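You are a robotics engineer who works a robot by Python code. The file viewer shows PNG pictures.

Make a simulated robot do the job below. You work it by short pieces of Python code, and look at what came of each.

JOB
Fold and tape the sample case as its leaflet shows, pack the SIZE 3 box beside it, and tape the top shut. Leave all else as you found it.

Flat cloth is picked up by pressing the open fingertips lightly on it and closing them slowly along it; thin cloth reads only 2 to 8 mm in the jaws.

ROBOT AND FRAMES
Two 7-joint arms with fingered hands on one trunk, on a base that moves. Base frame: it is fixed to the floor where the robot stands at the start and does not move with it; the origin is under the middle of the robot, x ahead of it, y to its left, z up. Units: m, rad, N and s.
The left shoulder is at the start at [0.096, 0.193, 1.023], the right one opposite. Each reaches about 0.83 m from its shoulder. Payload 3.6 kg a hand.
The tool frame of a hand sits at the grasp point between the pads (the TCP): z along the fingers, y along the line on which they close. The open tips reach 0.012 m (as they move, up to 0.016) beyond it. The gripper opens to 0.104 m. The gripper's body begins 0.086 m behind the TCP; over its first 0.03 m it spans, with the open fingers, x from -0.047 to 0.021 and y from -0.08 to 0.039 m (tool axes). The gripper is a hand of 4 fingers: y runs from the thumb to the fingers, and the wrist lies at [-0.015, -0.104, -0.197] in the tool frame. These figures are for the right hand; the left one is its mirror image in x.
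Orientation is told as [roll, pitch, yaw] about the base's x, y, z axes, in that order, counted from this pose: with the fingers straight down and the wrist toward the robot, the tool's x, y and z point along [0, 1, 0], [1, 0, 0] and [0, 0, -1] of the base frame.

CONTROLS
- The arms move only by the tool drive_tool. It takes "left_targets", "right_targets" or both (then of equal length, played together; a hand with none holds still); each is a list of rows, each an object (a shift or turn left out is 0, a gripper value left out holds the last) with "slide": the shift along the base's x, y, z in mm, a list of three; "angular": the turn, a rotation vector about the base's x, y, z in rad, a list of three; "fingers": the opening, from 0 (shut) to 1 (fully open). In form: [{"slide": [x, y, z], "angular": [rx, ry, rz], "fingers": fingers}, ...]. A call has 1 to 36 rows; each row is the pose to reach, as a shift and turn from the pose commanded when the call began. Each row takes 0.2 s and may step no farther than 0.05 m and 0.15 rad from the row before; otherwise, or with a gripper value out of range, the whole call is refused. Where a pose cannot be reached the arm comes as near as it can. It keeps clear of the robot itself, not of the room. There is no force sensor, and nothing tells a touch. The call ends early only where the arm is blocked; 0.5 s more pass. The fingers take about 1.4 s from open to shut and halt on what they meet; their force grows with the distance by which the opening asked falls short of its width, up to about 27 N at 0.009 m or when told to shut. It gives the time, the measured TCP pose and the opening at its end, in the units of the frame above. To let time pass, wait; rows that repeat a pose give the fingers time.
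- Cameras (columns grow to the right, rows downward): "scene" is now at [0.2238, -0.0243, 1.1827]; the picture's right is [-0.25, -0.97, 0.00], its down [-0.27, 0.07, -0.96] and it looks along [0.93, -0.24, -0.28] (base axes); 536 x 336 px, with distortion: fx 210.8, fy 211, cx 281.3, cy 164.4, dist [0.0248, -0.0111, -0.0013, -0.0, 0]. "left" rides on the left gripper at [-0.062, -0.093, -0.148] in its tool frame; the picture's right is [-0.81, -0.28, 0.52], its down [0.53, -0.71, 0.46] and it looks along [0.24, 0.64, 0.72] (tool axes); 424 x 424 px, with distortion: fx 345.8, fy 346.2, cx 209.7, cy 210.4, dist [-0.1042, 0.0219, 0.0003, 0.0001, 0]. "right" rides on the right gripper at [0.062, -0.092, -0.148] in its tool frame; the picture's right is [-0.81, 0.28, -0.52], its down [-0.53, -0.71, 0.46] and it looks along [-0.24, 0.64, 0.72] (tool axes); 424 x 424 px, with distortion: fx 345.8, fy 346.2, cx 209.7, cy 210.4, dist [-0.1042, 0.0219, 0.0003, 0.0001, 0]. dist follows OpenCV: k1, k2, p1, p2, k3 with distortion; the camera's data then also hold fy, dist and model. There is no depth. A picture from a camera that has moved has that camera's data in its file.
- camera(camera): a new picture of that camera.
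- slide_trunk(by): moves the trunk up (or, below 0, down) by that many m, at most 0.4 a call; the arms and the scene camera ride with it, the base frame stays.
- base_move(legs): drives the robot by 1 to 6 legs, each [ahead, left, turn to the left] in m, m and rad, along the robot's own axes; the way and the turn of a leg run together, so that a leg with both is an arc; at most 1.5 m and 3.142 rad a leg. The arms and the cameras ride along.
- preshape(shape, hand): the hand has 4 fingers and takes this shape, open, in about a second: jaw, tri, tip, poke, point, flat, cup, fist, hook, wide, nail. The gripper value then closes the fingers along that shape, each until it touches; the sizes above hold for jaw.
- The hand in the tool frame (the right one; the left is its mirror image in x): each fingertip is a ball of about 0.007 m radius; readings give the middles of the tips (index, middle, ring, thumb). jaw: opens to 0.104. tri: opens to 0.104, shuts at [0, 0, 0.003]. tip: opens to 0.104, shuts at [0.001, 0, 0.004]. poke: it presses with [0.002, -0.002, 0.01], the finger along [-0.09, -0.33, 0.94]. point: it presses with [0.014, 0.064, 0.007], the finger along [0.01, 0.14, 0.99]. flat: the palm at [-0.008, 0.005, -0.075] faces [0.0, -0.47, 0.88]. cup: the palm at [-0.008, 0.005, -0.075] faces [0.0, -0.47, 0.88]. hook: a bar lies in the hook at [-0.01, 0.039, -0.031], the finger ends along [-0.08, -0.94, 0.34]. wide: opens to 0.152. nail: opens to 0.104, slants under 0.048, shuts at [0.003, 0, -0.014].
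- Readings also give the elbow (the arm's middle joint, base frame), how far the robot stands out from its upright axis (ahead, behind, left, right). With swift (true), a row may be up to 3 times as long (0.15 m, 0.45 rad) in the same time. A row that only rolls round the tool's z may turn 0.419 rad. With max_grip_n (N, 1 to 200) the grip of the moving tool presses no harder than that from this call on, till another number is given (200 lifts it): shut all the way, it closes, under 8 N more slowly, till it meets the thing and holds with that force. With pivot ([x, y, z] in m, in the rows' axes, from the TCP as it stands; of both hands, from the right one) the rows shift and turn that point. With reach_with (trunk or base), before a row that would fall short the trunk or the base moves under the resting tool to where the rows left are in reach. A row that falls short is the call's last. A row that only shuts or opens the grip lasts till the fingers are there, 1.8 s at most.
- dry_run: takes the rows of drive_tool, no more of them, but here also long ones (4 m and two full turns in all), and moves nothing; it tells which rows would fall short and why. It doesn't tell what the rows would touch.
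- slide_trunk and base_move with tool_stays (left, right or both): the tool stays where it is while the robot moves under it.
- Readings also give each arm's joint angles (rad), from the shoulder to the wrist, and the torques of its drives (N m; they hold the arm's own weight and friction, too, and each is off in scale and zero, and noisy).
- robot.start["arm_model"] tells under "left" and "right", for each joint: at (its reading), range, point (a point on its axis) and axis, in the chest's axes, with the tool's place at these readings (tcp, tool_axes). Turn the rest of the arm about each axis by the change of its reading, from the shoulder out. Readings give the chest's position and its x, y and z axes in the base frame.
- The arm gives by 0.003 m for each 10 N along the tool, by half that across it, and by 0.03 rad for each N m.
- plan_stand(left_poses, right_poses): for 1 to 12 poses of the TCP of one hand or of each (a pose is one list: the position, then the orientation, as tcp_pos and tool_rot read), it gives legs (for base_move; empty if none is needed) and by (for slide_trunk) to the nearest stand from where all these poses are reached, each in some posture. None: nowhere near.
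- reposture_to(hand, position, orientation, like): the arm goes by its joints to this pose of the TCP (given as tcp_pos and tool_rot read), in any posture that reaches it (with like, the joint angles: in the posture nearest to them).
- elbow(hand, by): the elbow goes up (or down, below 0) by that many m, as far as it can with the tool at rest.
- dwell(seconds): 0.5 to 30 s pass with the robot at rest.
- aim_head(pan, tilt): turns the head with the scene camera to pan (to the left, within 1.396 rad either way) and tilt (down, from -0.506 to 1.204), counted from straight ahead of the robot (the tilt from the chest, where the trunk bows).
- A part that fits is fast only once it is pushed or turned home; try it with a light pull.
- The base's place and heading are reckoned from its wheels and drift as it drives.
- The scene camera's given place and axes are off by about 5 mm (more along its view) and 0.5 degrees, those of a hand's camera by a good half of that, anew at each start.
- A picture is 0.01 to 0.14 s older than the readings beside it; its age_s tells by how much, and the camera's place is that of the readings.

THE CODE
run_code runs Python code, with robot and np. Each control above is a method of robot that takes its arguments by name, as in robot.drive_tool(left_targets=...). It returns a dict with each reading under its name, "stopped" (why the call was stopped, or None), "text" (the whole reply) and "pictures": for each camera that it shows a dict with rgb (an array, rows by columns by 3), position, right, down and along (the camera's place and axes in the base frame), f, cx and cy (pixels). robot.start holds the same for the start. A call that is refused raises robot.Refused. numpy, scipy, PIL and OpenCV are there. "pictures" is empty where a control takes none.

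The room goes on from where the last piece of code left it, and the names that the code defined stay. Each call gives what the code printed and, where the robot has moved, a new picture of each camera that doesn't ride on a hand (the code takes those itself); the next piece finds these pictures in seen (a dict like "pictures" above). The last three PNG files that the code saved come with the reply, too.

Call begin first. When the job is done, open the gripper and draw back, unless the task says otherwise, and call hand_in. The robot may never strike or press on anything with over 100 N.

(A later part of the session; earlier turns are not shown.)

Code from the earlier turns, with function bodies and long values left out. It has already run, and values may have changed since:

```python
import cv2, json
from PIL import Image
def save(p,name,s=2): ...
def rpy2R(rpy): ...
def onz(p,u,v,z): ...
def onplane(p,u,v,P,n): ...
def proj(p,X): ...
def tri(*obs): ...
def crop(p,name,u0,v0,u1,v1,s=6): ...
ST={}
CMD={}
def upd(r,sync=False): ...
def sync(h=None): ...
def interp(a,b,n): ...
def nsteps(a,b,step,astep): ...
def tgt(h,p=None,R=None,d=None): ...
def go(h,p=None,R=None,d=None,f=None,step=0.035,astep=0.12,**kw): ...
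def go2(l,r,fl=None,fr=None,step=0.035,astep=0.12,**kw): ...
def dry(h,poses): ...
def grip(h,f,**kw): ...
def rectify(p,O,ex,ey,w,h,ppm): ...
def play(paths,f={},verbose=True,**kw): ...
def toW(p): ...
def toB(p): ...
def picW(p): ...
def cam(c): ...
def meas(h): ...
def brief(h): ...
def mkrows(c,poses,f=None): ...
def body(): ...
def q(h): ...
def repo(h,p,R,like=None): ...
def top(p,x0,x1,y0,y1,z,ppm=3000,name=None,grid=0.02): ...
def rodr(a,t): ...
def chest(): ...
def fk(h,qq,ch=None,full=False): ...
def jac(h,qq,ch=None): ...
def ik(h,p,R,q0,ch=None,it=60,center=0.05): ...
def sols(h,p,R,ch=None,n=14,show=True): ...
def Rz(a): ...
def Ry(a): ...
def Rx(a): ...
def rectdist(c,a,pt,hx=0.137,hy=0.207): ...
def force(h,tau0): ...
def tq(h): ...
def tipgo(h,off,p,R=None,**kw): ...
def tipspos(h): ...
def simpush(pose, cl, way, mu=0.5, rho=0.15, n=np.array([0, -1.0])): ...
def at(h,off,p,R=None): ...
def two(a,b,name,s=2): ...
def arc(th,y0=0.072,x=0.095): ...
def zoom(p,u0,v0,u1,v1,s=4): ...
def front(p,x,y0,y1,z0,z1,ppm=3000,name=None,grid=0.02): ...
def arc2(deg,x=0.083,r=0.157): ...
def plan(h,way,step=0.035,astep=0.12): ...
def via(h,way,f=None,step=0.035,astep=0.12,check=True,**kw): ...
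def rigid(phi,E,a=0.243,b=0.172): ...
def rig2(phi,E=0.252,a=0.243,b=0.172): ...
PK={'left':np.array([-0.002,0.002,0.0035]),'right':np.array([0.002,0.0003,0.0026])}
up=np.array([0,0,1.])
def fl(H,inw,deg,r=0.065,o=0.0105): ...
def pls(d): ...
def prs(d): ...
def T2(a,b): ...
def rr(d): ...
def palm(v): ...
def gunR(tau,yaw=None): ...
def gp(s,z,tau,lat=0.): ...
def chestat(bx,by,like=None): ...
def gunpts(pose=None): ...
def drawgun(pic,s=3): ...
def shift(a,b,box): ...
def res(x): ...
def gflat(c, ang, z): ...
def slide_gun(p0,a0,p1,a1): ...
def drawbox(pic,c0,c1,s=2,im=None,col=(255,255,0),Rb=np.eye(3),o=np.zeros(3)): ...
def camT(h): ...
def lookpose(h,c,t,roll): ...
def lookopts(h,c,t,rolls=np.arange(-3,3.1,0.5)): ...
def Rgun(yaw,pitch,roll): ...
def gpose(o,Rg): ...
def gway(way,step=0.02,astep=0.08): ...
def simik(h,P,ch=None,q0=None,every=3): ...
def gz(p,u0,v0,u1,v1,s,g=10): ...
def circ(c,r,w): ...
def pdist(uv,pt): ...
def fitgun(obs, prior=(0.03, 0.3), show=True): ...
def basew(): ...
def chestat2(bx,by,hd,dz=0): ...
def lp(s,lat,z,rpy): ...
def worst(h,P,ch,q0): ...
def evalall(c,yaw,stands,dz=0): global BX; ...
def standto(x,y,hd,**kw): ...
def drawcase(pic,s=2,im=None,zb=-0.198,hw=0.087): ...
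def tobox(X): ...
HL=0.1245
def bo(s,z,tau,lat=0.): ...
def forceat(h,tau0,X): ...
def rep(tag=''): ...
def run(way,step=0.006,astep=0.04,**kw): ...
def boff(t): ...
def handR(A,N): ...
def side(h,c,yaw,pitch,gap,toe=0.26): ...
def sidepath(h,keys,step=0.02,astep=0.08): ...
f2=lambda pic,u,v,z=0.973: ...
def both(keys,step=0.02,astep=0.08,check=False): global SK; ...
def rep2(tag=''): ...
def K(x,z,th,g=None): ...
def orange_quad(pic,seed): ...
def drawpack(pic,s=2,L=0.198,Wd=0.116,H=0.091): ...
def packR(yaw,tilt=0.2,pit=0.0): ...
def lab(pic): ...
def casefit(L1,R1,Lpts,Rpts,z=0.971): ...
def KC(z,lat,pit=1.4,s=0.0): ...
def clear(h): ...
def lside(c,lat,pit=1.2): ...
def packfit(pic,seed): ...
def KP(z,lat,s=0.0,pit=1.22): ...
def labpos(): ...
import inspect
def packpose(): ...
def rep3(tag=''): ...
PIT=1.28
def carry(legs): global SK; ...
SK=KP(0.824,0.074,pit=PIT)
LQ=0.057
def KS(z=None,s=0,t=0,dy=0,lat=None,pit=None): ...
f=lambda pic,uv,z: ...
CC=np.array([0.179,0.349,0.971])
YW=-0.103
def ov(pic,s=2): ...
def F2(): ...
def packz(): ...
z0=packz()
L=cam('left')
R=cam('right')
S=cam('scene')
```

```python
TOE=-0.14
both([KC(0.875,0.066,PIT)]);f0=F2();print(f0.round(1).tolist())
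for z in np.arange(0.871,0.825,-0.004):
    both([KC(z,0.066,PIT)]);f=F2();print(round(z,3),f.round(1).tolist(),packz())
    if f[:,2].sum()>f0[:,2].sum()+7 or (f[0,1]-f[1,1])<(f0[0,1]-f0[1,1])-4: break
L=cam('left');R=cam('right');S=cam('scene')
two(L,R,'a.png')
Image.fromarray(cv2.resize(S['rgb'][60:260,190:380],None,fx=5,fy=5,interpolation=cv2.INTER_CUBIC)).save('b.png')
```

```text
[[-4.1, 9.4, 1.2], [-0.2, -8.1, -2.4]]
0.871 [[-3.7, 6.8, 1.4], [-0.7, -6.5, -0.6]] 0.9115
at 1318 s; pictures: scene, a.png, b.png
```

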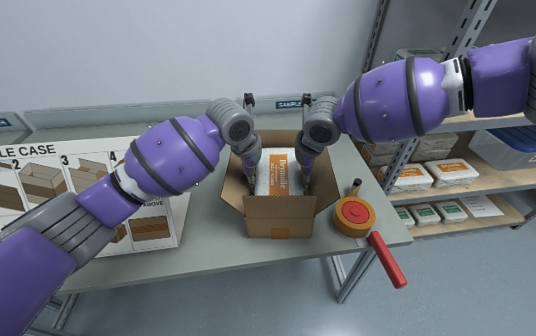

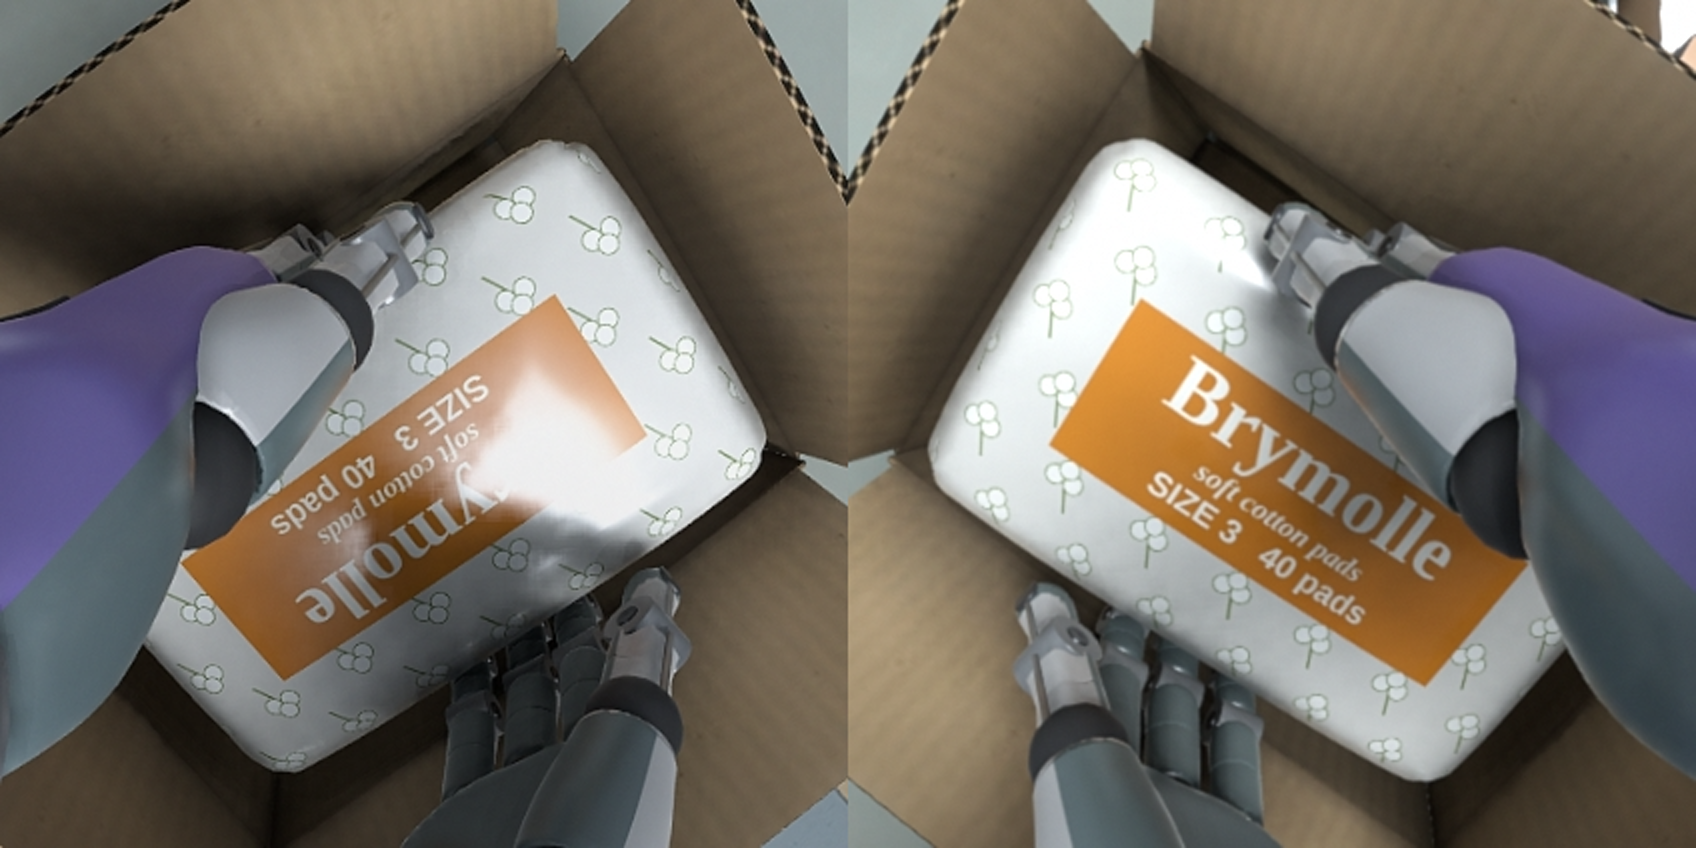

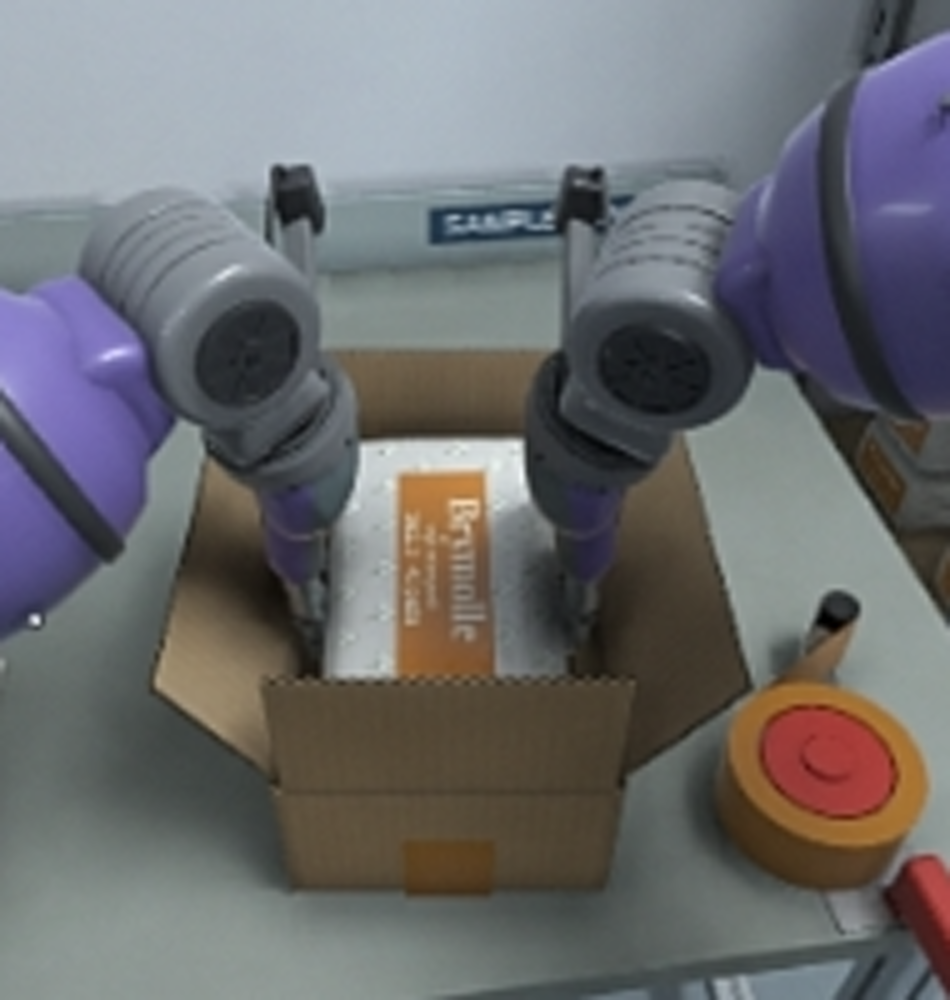

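```python
for z in np.arange(0.867,0.822,-0.004):
    both([KC(z,0.066,PIT)]);f=F2();print(round(z,3),f.round(1).tolist(),packz(),[round(float((meas(h)[0]-CMD[h][0])[2]*1000),1) for h in('left','right')])
    if f[:,2].sum()>9: break
L=cam('left');R=cam('right');S=cam('scene')
two(L,R,'a.png')
Image.fromarray(cv2.resize(S['rgb'][60:260,190:380],None,fx=5,fy=5,interpolation=cv2.INTER_CUBIC)).save('b.png')
```

```text
0.867 [[-3.1, 6.5, 0.0], [0.1, -6.4, -2.3]] 0.9075 [-2.3, -1.6]
0.863 [[-3.9, 6.7, 1.6], [-0.2, -6.0, -1.6]] 0.8995 [-1.2, 0.8]
0.859 [[-4.1, 8.2, 1.2], [0.7, -7.3, -2.7]] 0.8955 [-0.6, -0.4]
0.855 [[-3.8, 4.9, 2.2], [-0.2, -5.1, -2.0]] 0.8895 [0.7, -0.1]
0.851 [[-3.9, 5.0, 5.8], [-0.5, -0.9, 3.5]] 0.888 [1.1, 1.3]
at 1322 s; pictures: scene, a.png, b.png
```

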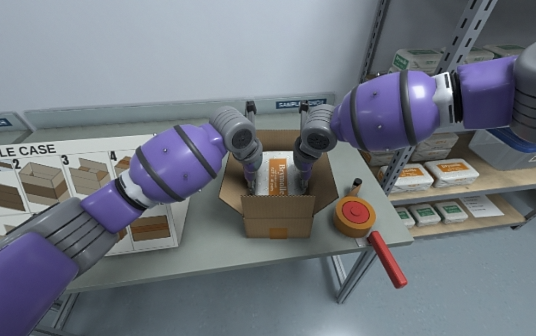

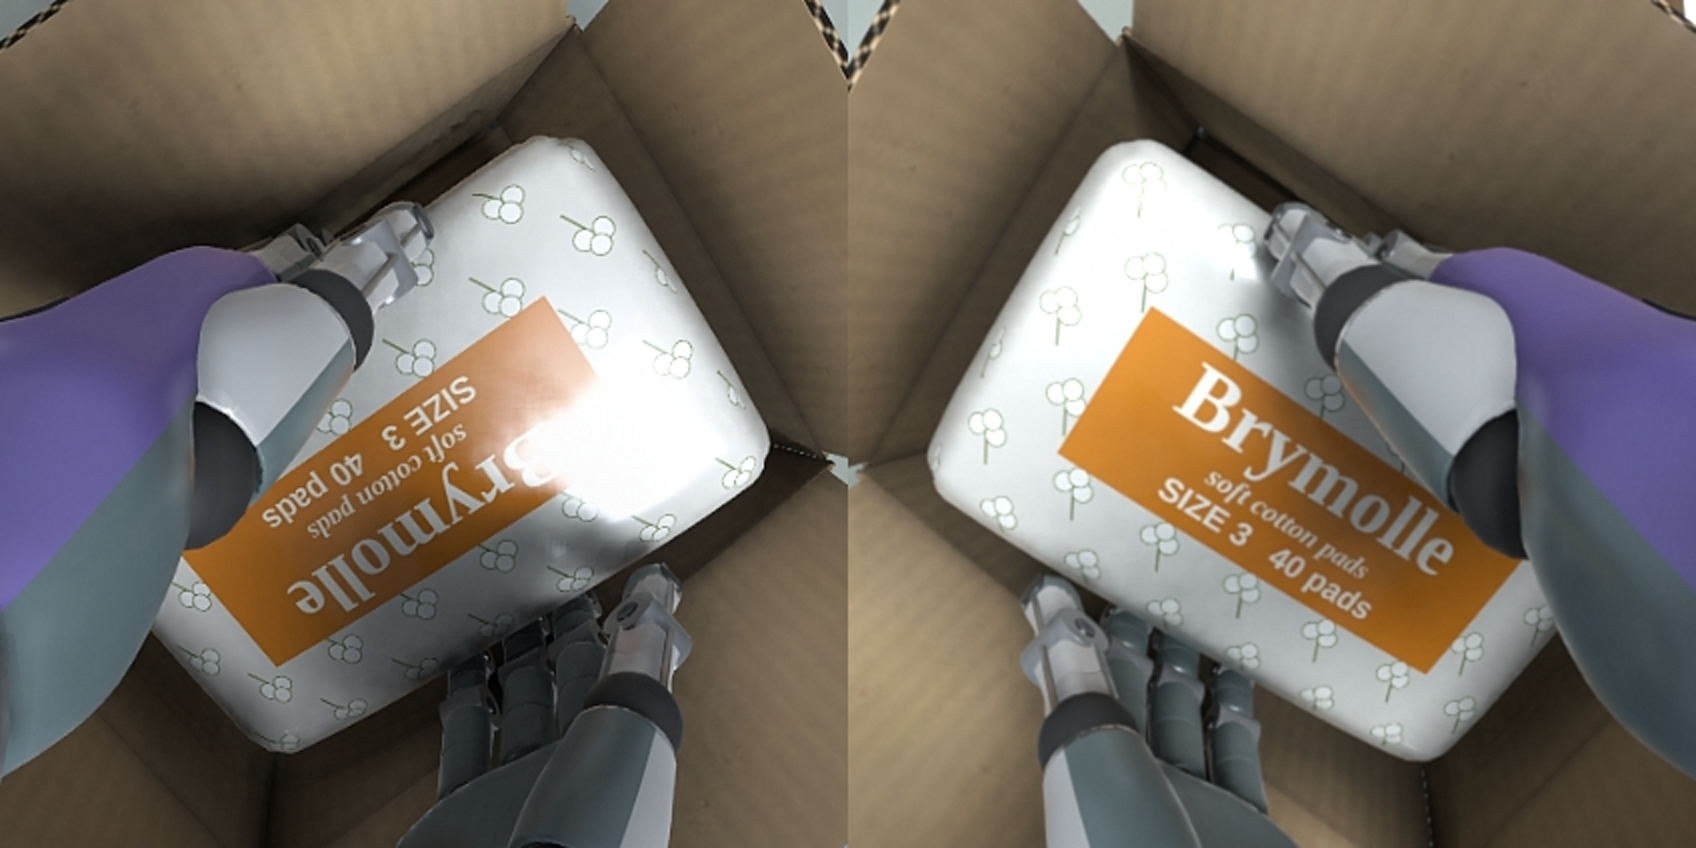

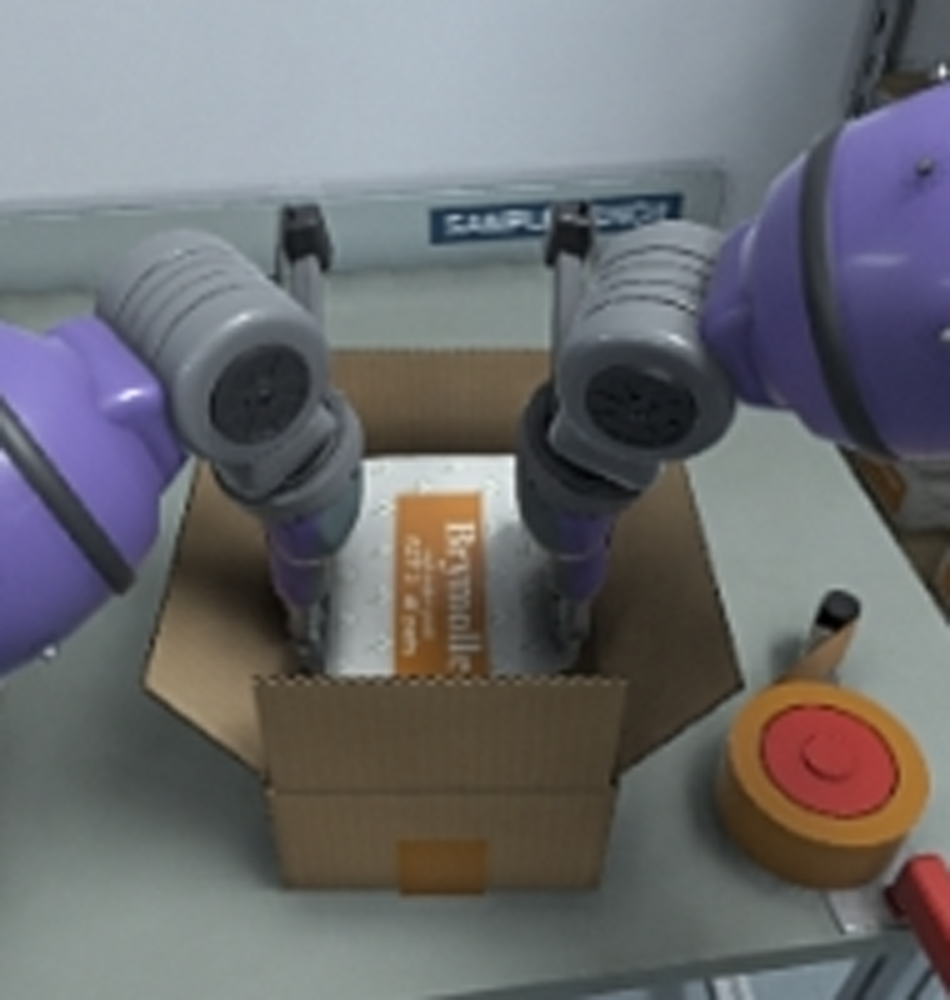

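```python
both([KC(0.857,0.066,PIT)],step=0.003);print(F2().round(1).tolist(),packz())
for lat in np.arange(0.067,0.0735,0.001):
    both([KC(0.857,lat,PIT)]);z=packz();print(round(lat,3),F2().round(1).tolist(),z)
    if z is not None and z<0.872: break
L=cam('left');R=cam('right');S=cam('scene')
two(L,R,'a.png')
```

```text
[[-3.8, 7.7, 0.4], [0.9, -6.7, -2.7]] 0.89
0.067 [[-3.3, 6.0, 1.0], [1.1, -5.4, -2.3]] 0.8895
0.068 [[-2.8, 3.6, 1.0], [0.5, -2.0, -1.9]] 0.888
0.069 [[-3.4, 4.0, 1.6], [0.7, -3.4, -2.1]] 0.8865
0.07 [[-3.5, 5.5, -0.0], [1.7, -4.3, -3.8]] 0.8845
0.071 [[-2.9, -1.1, 1.7], [0.4, 0.2, -0.0]] 0.8865
0.072 [[-2.2, -3.0, 0.9], [-0.6, 3.3, 2.0]] 0.8855
0.073 [[-2.8, -2.3, 1.6], [0.8, 4.0, 0.2]] 0.885
at 1328 s; pictures: scene, a.png
```

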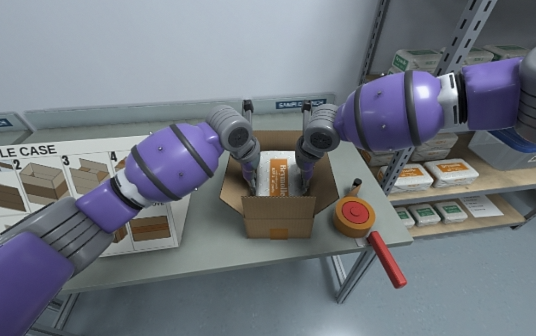

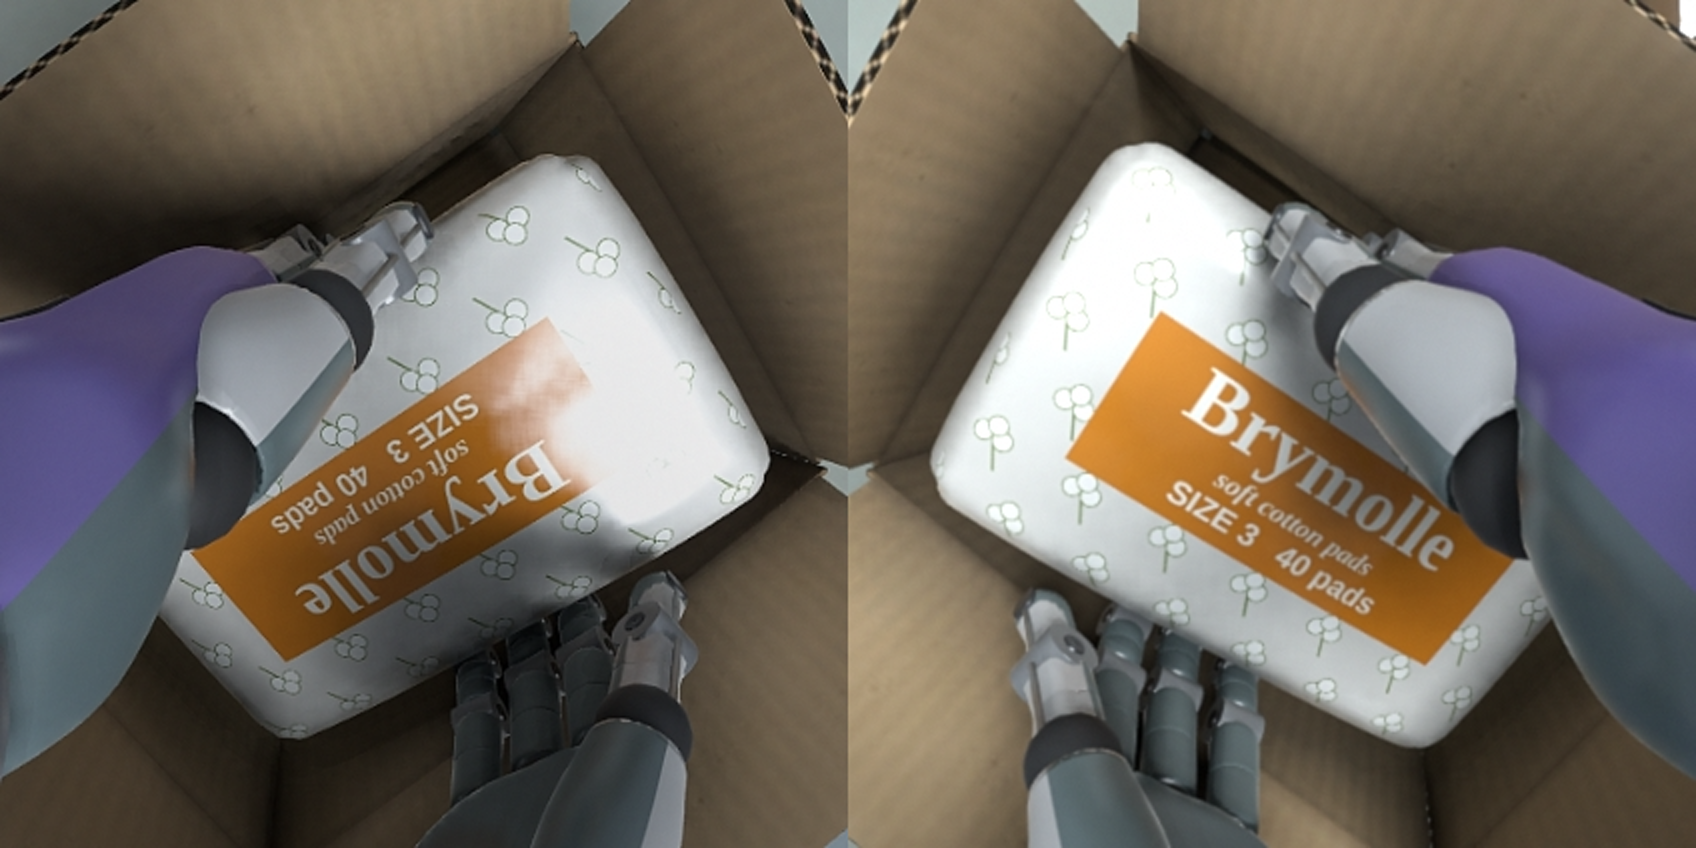

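```python
both([KC(0.857,0.0705,PIT)])
def one(h,keys,step=0.004,astep=0.05): return play({h:sidepath(h,keys,step,astep)},verbose=False)
prev=SK
for z in (0.865,0.875,0.888,0.905):
    k=KC(z,0.0705,PIT);one('right',[prev,k]);prev=k;print(z,F2().round(1).tolist(),packz())
L=cam('left');R=cam('right');S=cam('scene')
two(L,R,'a.png')
Image.fromarray(cv2.resize(S['rgb'][60:260,190:380],None,fx=5,fy=5,interpolation=cv2.INTER_CUBIC)).save('b.png')
```

```text
0.865 [[-2.5, -1.3, 1.4], [-0.8, 2.2, -1.8]] 0.8855
0.875 [[-1.9, -2.1, 1.1], [0.1, 2.0, -3.4]] 0.8885
0.888 [[-2.5, -0.8, 1.9], [1.1, 1.0, -0.2]] 0.86
0.905 [[-2.4, -1.2, 1.5], [0.3, 1.2, 0.3]] 0.859
at 1334 s; pictures: scene, a.png, b.png
```

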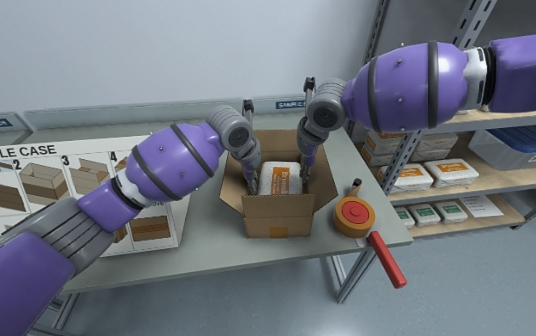

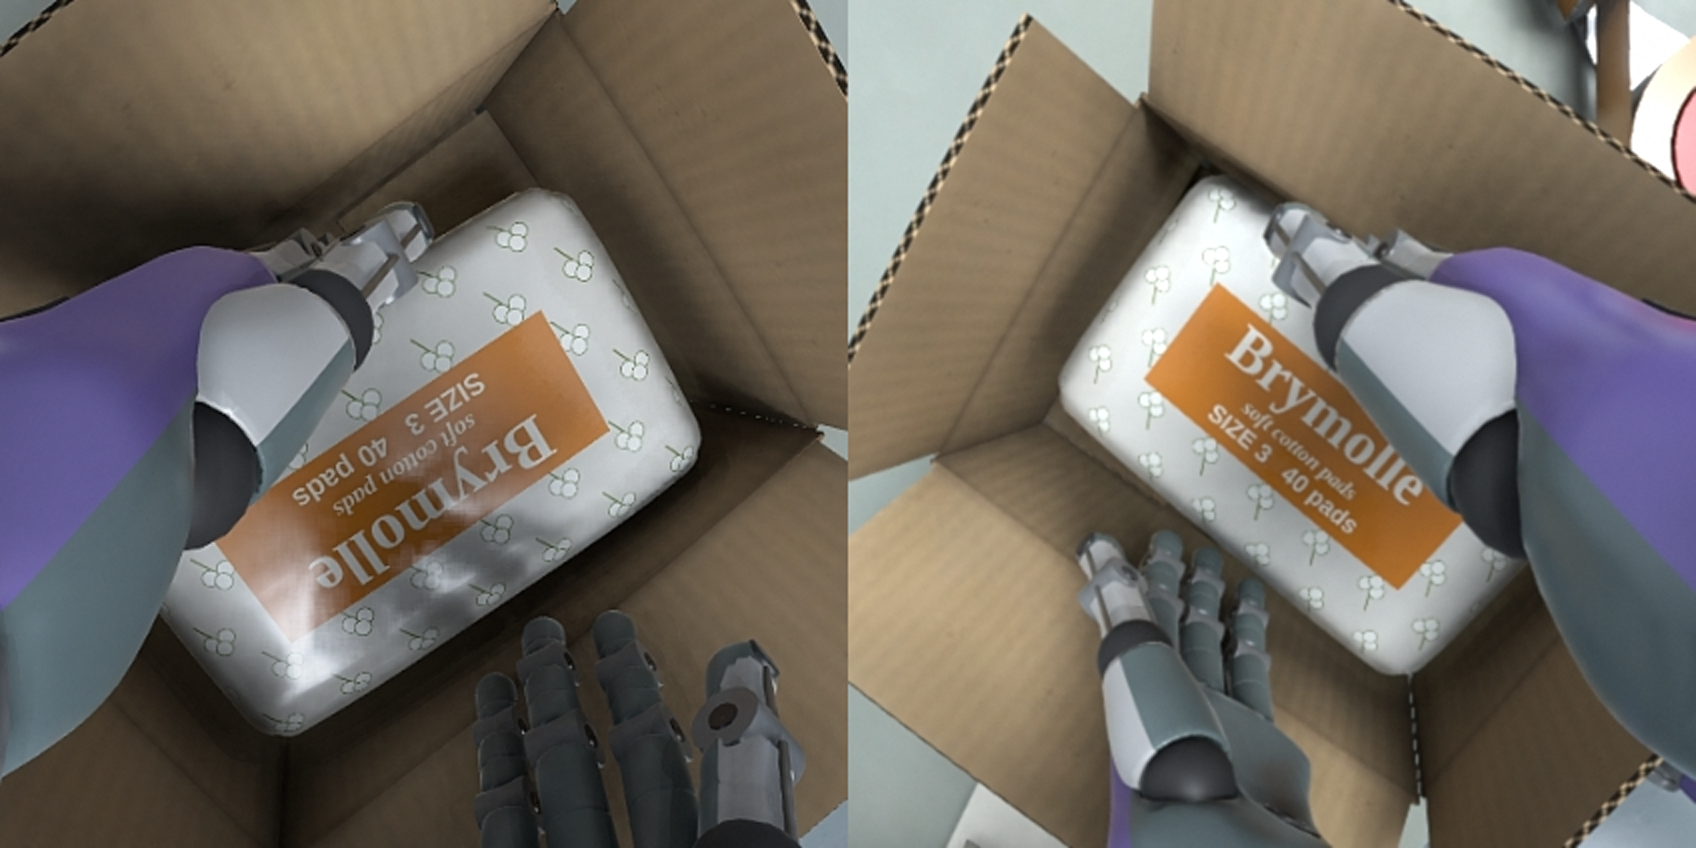

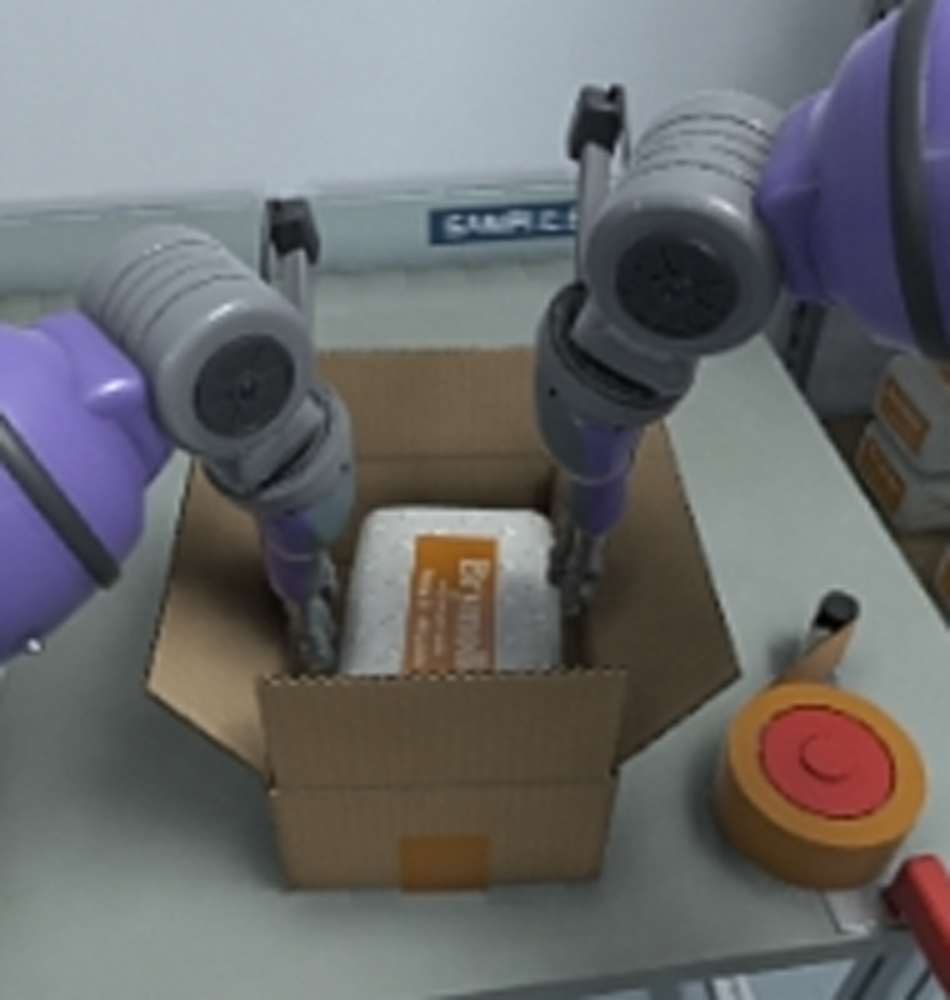

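```python
one('left',[SK,KC(0.86,0.068,PIT),KC(0.905,0.068,PIT)],step=0.008);SK=KC(0.905,0.0705,PIT)
both([KC(0.96,0.072,PIT)],step=0.02);TOE=-0.02;both([KC(1.0,0.08,PIT)],step=0.02);TOE=0.06;both([KC(1.05,0.10,PIT)],step=0.025)
L=cam('left');R=cam('right');S=cam('scene')
def ov(pic,s=2): return drawbox(pic,[-HL+0.002,-0.083,0],[HL-0.002,0.083,0.084],s,None,(0,255,0),Rz(YW),np.r_[CC[:2],0.887])
Image.fromarray(np.hstack([ov(L),ov(R)])).save('a.png')
Image.fromarray(cv2.resize(S['rgb'][60:260,190:380],None,fx=5,fy=5,interpolation=cv2.INTER_CUBIC)).save('b.png')
body()
```

```text
base [-0.3919  0.4032] -0.06 chest [-0.3531  0.4013  1.2231] bow 0.41 travel [-0.444, 0.092] elbows [-0.0424  0.7079  1.1368] [-0.1306 -0.0037  1.3005]
at 1339 s; pictures: scene, a.png, b.png
```

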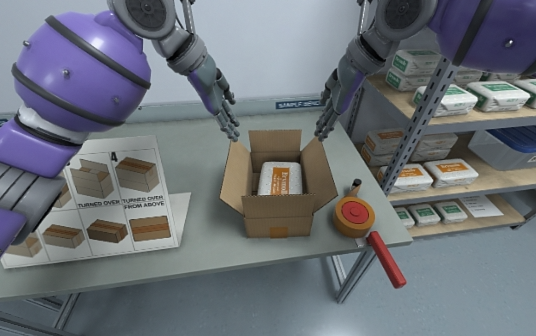

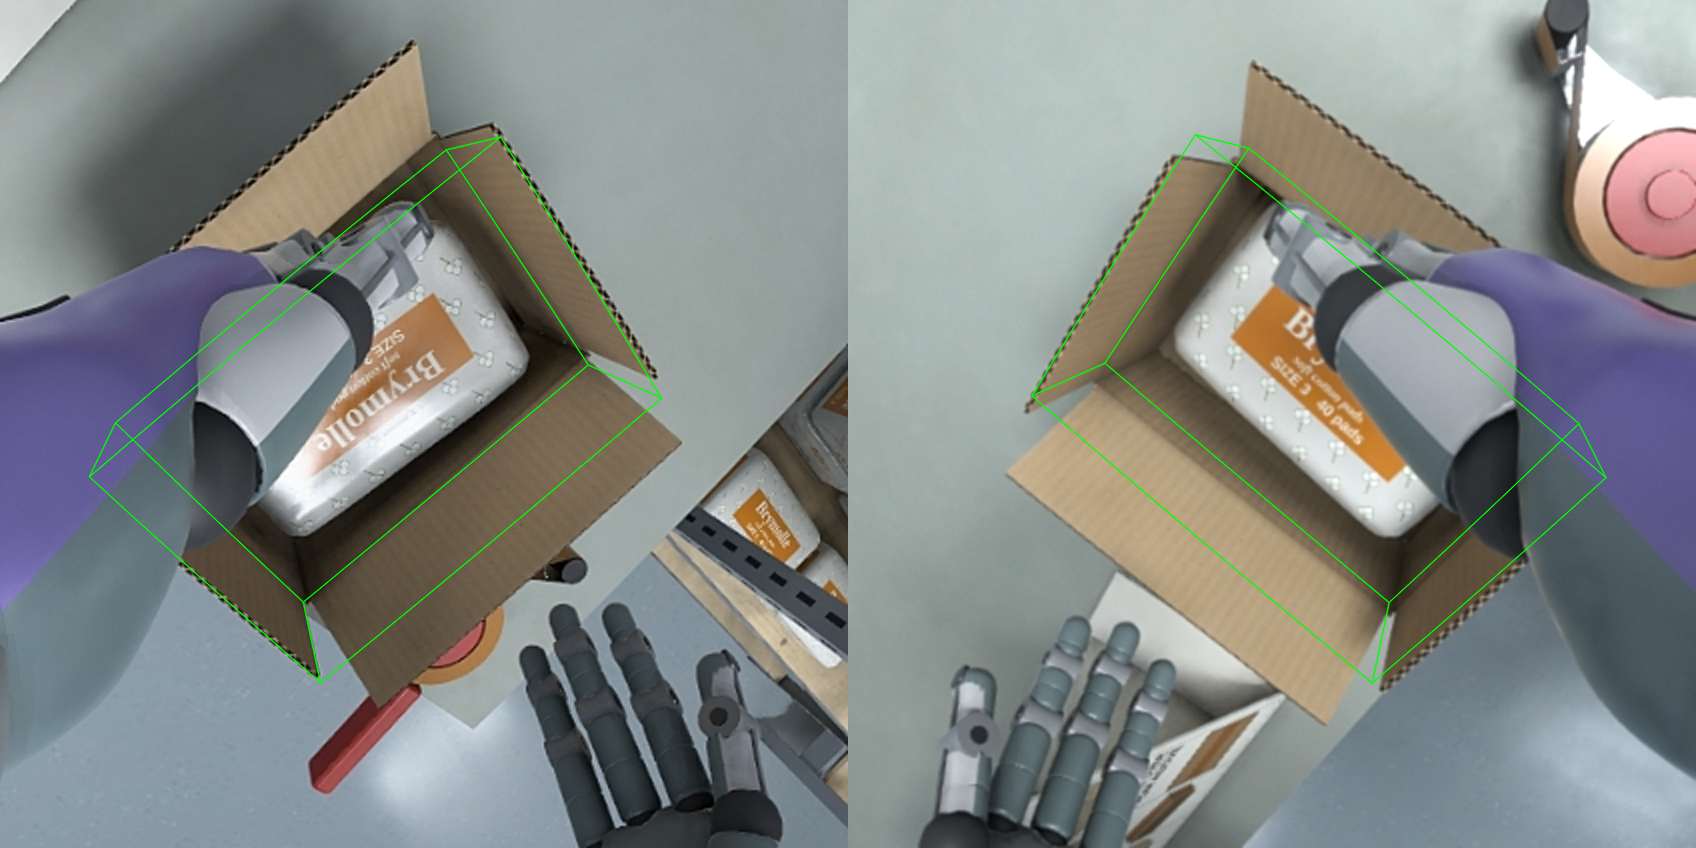

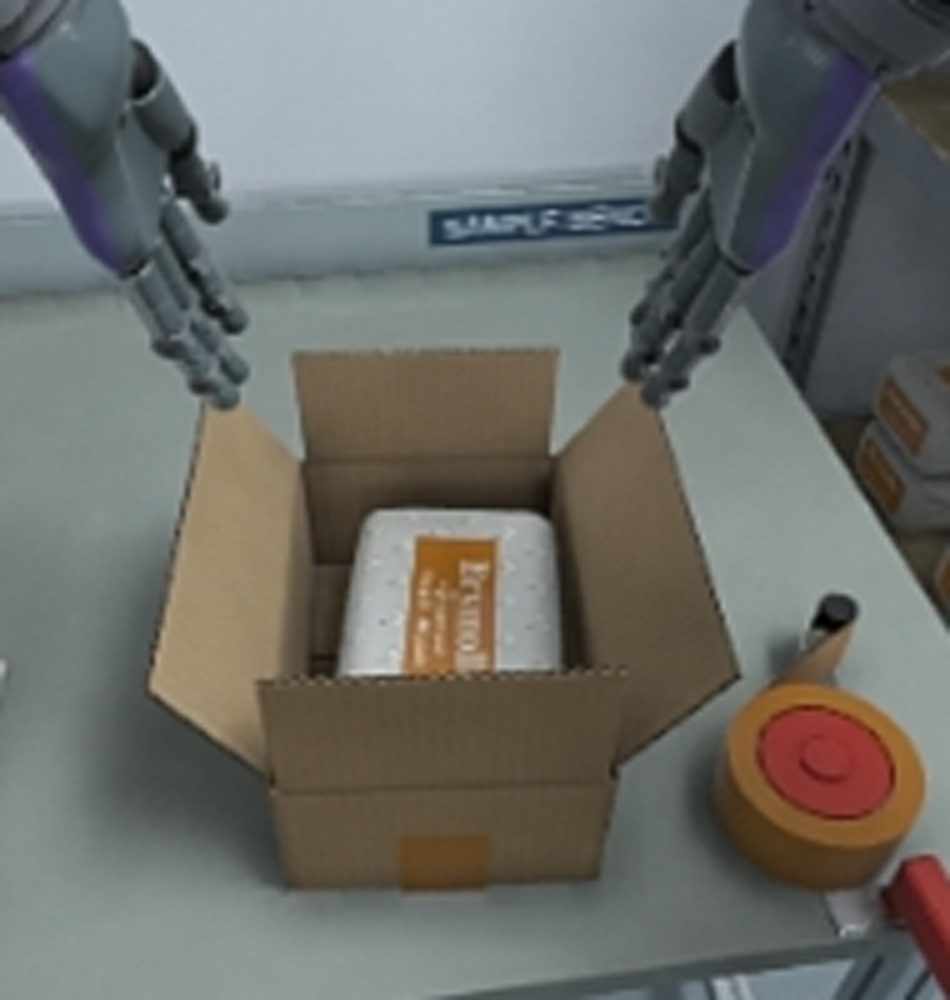

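```python
g=lambda pic,uv:(pic,uv[0]/2-.25,uv[1]/2-.25)
FL=tri(g(L,(494,124)),g(R,(178,412)));FR=tri(g(L,(657,377)),g(R,(325,156)));print(FL,FR)
LF=tri(g(L,(413,41)),g(R,(158,472)));RF=tri(g(L,(682,442)),g(R,(405,62)));print(LF,RF)
NR=f_=onz(L,320/2-.25,680/2-.25,0.971);NL=onz(R,534/2-.25,690/2-.25,0.971);print(NL,NR)
print(onz(R,480/2-.25,724/2-.25,LF[0][2]),onz(L,381/2-.25,708/2-.25,RF[0][2]))
c=(FL[0]+FR[0]+NL+NR)/4;d=(FL[0]+FR[0]-NL-NR)/2;print(c,np.arctan2(d[1],d[0]),np.linalg.norm(d))
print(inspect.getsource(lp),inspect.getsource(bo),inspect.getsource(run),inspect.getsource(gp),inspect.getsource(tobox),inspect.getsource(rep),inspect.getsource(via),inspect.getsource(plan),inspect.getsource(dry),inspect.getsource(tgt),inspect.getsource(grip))
```

```text
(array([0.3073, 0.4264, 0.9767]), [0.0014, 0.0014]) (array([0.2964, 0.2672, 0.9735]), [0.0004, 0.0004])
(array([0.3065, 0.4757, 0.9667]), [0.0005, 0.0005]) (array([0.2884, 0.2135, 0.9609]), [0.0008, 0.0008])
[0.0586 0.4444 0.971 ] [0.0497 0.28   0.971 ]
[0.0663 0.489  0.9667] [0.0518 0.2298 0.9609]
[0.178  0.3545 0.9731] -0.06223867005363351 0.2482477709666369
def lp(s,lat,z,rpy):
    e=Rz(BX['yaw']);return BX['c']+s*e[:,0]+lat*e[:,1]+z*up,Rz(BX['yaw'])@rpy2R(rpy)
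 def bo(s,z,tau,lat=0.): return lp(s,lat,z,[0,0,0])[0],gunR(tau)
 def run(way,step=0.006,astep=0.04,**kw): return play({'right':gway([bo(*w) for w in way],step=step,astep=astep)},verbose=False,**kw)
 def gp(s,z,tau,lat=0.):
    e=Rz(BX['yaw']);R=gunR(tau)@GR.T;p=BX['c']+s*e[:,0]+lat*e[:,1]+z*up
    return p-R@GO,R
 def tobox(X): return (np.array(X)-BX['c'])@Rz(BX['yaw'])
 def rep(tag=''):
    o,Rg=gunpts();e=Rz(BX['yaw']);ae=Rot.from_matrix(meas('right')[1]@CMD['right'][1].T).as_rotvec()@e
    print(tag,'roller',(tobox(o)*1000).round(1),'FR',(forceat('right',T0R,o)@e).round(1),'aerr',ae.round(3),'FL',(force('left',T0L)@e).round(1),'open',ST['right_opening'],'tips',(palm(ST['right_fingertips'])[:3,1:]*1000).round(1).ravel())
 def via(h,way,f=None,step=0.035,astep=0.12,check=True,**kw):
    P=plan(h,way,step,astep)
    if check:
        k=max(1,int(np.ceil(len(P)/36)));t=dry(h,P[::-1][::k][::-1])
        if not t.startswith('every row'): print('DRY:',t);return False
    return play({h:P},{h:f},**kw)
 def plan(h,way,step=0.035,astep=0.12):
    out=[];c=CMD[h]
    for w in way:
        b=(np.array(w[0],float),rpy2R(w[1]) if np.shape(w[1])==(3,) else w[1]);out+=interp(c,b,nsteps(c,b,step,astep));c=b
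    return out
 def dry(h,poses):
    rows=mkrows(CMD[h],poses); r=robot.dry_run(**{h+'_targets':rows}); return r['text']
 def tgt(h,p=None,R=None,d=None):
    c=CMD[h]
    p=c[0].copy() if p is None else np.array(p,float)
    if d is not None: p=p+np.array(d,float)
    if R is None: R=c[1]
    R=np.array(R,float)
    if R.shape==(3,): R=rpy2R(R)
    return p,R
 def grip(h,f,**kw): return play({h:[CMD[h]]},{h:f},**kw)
at 1339 s; pictures: none, as the robot has not moved
```

```python
CC=np.array([0.178,0.3545,0.974]);YW=-0.062;ZH=0.889
ex,ey=Rz(YW)[:,0],Rz(YW)[:,1];C0=np.r_[CC[:2],ZH]
TIP={h:np.array([0.002*(1 if h=='right' else -1),-0.002,0.003]) for h in('left','right')}
print(PK,up)
def pk(h,p,rpy): return at(h,PK[h],p,Rz(YW)@rpy2R(rpy))
RL=[0,0.2,-1.5];RR_=[-0.2,0.2,1.5]
HN=C0-0.1225*ex;HF=C0+0.1225*ex
def shortpath(h,degs,r=0.066):
    return [pk(h,fl(HN,ex,d,r) if h=='left' else fl(HF,-ex,d,r),RL if h=='left' else RR_) for d in degs]
for bx,dz in((-0.39,0),(-0.33,-0.04),(-0.30,-0.04)):
    ch=chestat2(bx,0.385,-0.06,dz);print('stand',bx,dz)
    for h in('left','right'):
        P=shortpath(h,[-10,20,50,80,100]);s=sols(h,*P[0],ch,n=8,show=False)
        print(h,[(o[0].round(2).tolist(),round(worst(h,P,ch,o[0]),2)) for o in s[:2]])
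    P=[(C0-0.035*ey+[0,0,z],Rz(YW)@rpy2R([0,0,0.15])) for z in(0.1,0.0)];s=sols('right',*P[0],ch,n=8,show=False);print('hold',[(o[0].round(2).tolist(),round(worst('right',P,ch,o[0]),2)) for o in s[:2]])
print(np.round(ST['left_joint angles'],2),np.round(ST['right_joint angles'],2))
```

```text
{'left': array([-0.002 ,  0.002 ,  0.0035]), 'right': array([0.002 , 0.0003, 0.0026])} [0. 0. 1.]
stand -0.39 0
left [([1.5, 0.51, -1.12, 1.88, 1.34, -1.45, -0.27], 0.62), ([1.42, 0.47, -1.01, 1.88, -1.86, 1.53, 2.85], 0.15)]
right []
hold [([1.86, 0.52, -1.5, 1.74, -2.25, 1.3, -2.0], 0.48), ([1.65, 0.48, -1.23, 1.74, 0.76, -1.45, 1.0], 0.59)]
stand -0.33 -0.04
left [([1.61, 0.56, -1.17, 2.12, 1.41, -1.45, -0.03], 0.39), ([1.26, 0.34, -0.77, 2.12, -1.94, 1.84, 3.0], 0.0)]
right [([1.83, 0.08, -1.14, 0.7, -1.72, 1.31, 2.1], np.float64(0.25)), ([1.78, 0.05, -0.96, 0.7, 1.25, -1.38, -1.06], np.float64(0.25))]
hold [([1.94, 0.59, -1.48, 2.0, -2.19, 1.44, -1.87], 0.48), ([1.83, 0.58, -1.36, 2.0, 0.9, -1.52, 1.21], 0.51)]
stand -0.3 -0.04
left [([1.61, 0.57, -1.2, 2.23, 1.39, -1.44, 0.07], 0.28), ([2.84, 0.19, -2.52, 2.23, -0.6, 0.2, 2.58], 0.03)]
right [([1.78, 0.2, -1.15, 1.0, -1.75, 1.33, 2.27], 0.41), ([1.71, 0.17, -1.0, 1.0, 1.26, -1.41, -0.89], np.float64(0.55))]
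hold [([1.96, 0.62, -1.5, 2.12, -2.19, 1.48, -1.79], 0.39), ([1.88, 0.62, -1.41, 2.12, 0.92, -1.54, 1.31], 0.39)]
[ 1.62  0.5  -0.75  1.63  1.35 -1.65  2.39] [ 2.37  0.78 -1.86  1.7   1.95 -0.97  2.37]
at 1339 s; pictures: none, as the robot has not moved
```

```python
both([KC(1.16,0.16,PIT,s=-0.02)],step=0.035)
for h in('left','right'): upd(robot.preshape(shape='poke',hand=h))
sync()
upd(robot.slide_trunk(by=-0.04),True)
standto(-0.312,0.385,-0.06)
for h in('left','right'): print(brief(h))
pl=shortpath('left',[-12])[0];pr=shortpath('right',[-12])[0]
repo('left',pl[0]+[0,0.02,0.12],pl[1],like=[1.7,0.6,-1.2,2.15,1.4,-1.45,0.05])
repo('right',pr[0]+[-0.01,-0.02,0.12],pr[1],like=[1.8,0.25,-1.0,1.05,1.26,-1.41,-0.89])
print(np.round(ST['left_joint angles'],2),np.round(ST['right_joint angles'],2));body()
L=cam('left');R=cam('right');Image.fromarray(np.hstack([ov(L),ov(R)])).save('a.png')
```

```text
None []
base [-0.3132  0.3876] -0.063 chest [-0.2618  0.3839  1.1779] bow 0.49 travel [-0.402, 0.135] elbows [0.048  0.7109 1.1418] [-0.0399 -0.0348  1.1943]
left: p=[0.2305 0.438  1.2   ] rpy=[-0.624  1.061  0.951] open=0.0 err=[0. 0. 0.] aerr=[0. 0. 0.]
right: p=[0.2179 0.2413 1.199 ] rpy=[ 0.621  1.057 -1.074] open=0.0 err=[0. 0. 0.] aerr=[0. 0. 0.]
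None left: p=[0.0329 0.3845 1.0758] rpy=[ 0.005  0.202 -1.559] open=0.0 err=[-0.9 -0.4  0.6] aerr=[ 0.002 -0.005  0.002]
None right: p=[0.3155 0.327  1.0748] rpy=[-0.199  0.2    1.44 ] open=0.0 err=[-0.1  1.5  0.5] aerr=[0.    0.001 0.002]
[ 1.88  0.52 -0.92  2.17  1.7  -1.68  0.14] [ 2.    0.18 -0.91  0.97  1.33 -1.62 -0.86]
base [-0.3128  0.3875] -0.063 chest [-0.2619  0.3835  1.177 ] bow 0.49 travel [-0.402, 0.135] elbows [0.0586 0.6924 1.1342] [0.0558 0.1391 1.1619]
at 1353 s; pictures: scene, a.png
```

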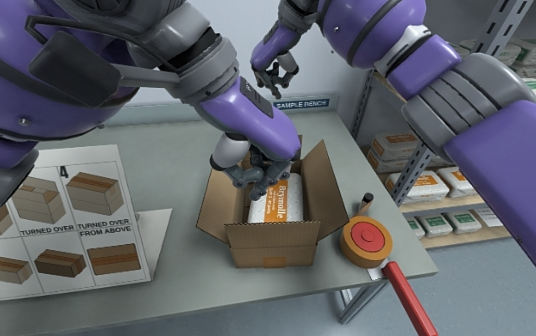

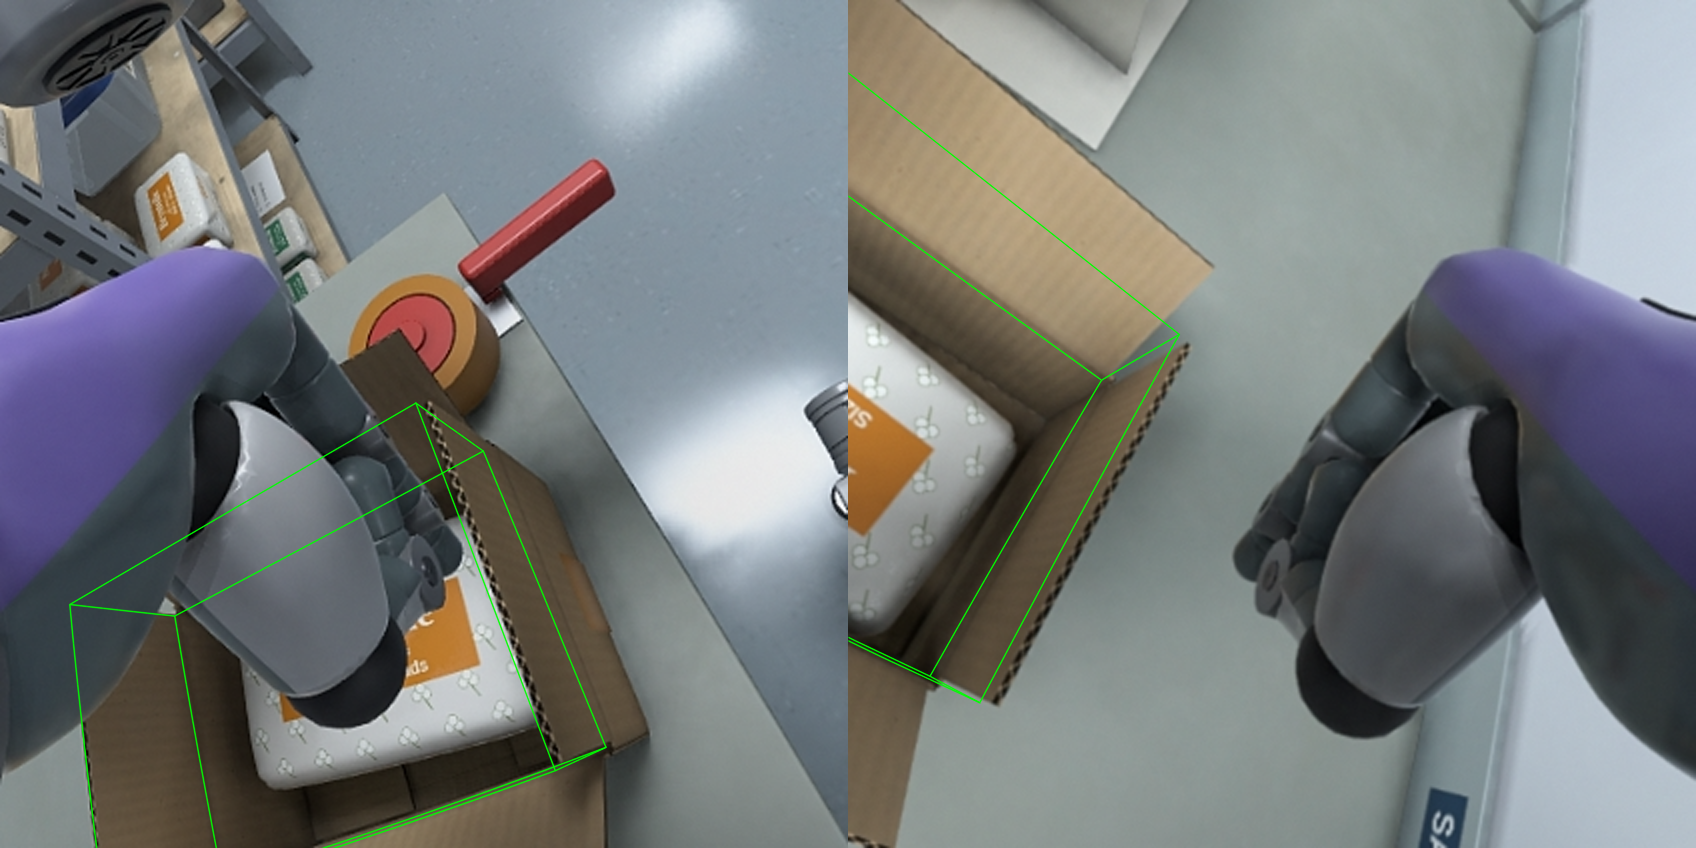

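```python
def sp(h,degs): return [pk(h,fl(HN,ex,d,r) if h=='left' else fl(HF,-ex,d,r),RL if h=='left' else RR_) for d,r in ((d,np.interp(d,[0,90],[0.072,0.062])) for d in degs)]
P={h:plan(h,[(sp(h,[-14])[0][0]+[0,0,0.05],sp(h,[-14])[0][1]),sp(h,[-14])[0]],step=0.025) for h in('left','right')}
play(P)
T0={h:np.array(ST[h+'_joint torques']) for h in('left','right')}
def FF(): return [(force(h,T0[h])@Rz(YW)).round(1).tolist() for h in('left','right')]
play({h:sp(h,np.arange(-8,53,6)) for h in('left','right')},verbose=False);print(FF())
S=cam('scene');save(S,'b.png')
play({h:sp(h,np.arange(58,101,6)) for h in('left','right')},verbose=False);print(FF())
L=cam('left');R=cam('right');two(L,R,'a.png')
```

```text
left: p=[0.0309 0.3652 0.9608] rpy=[ 0.001  0.202 -1.558] open=0.0 err=[0.8 0.1 0.7] aerr=[ 0.002 -0.001  0.004]
right: p=[0.3288 0.346  0.96  ] rpy=[-0.199  0.2    1.438] open=0.0 err=[-0.5  0.7  0.7] aerr=[ 0.     0.001 -0.   ]
[[-2.2, -1.2, -1.3], [3.4, 0.6, 4.2]]
[[0.2, -0.6, -1.1], [-0.4, -1.3, 6.7]]
at 1359 s; pictures: scene, b.png, a.png
```

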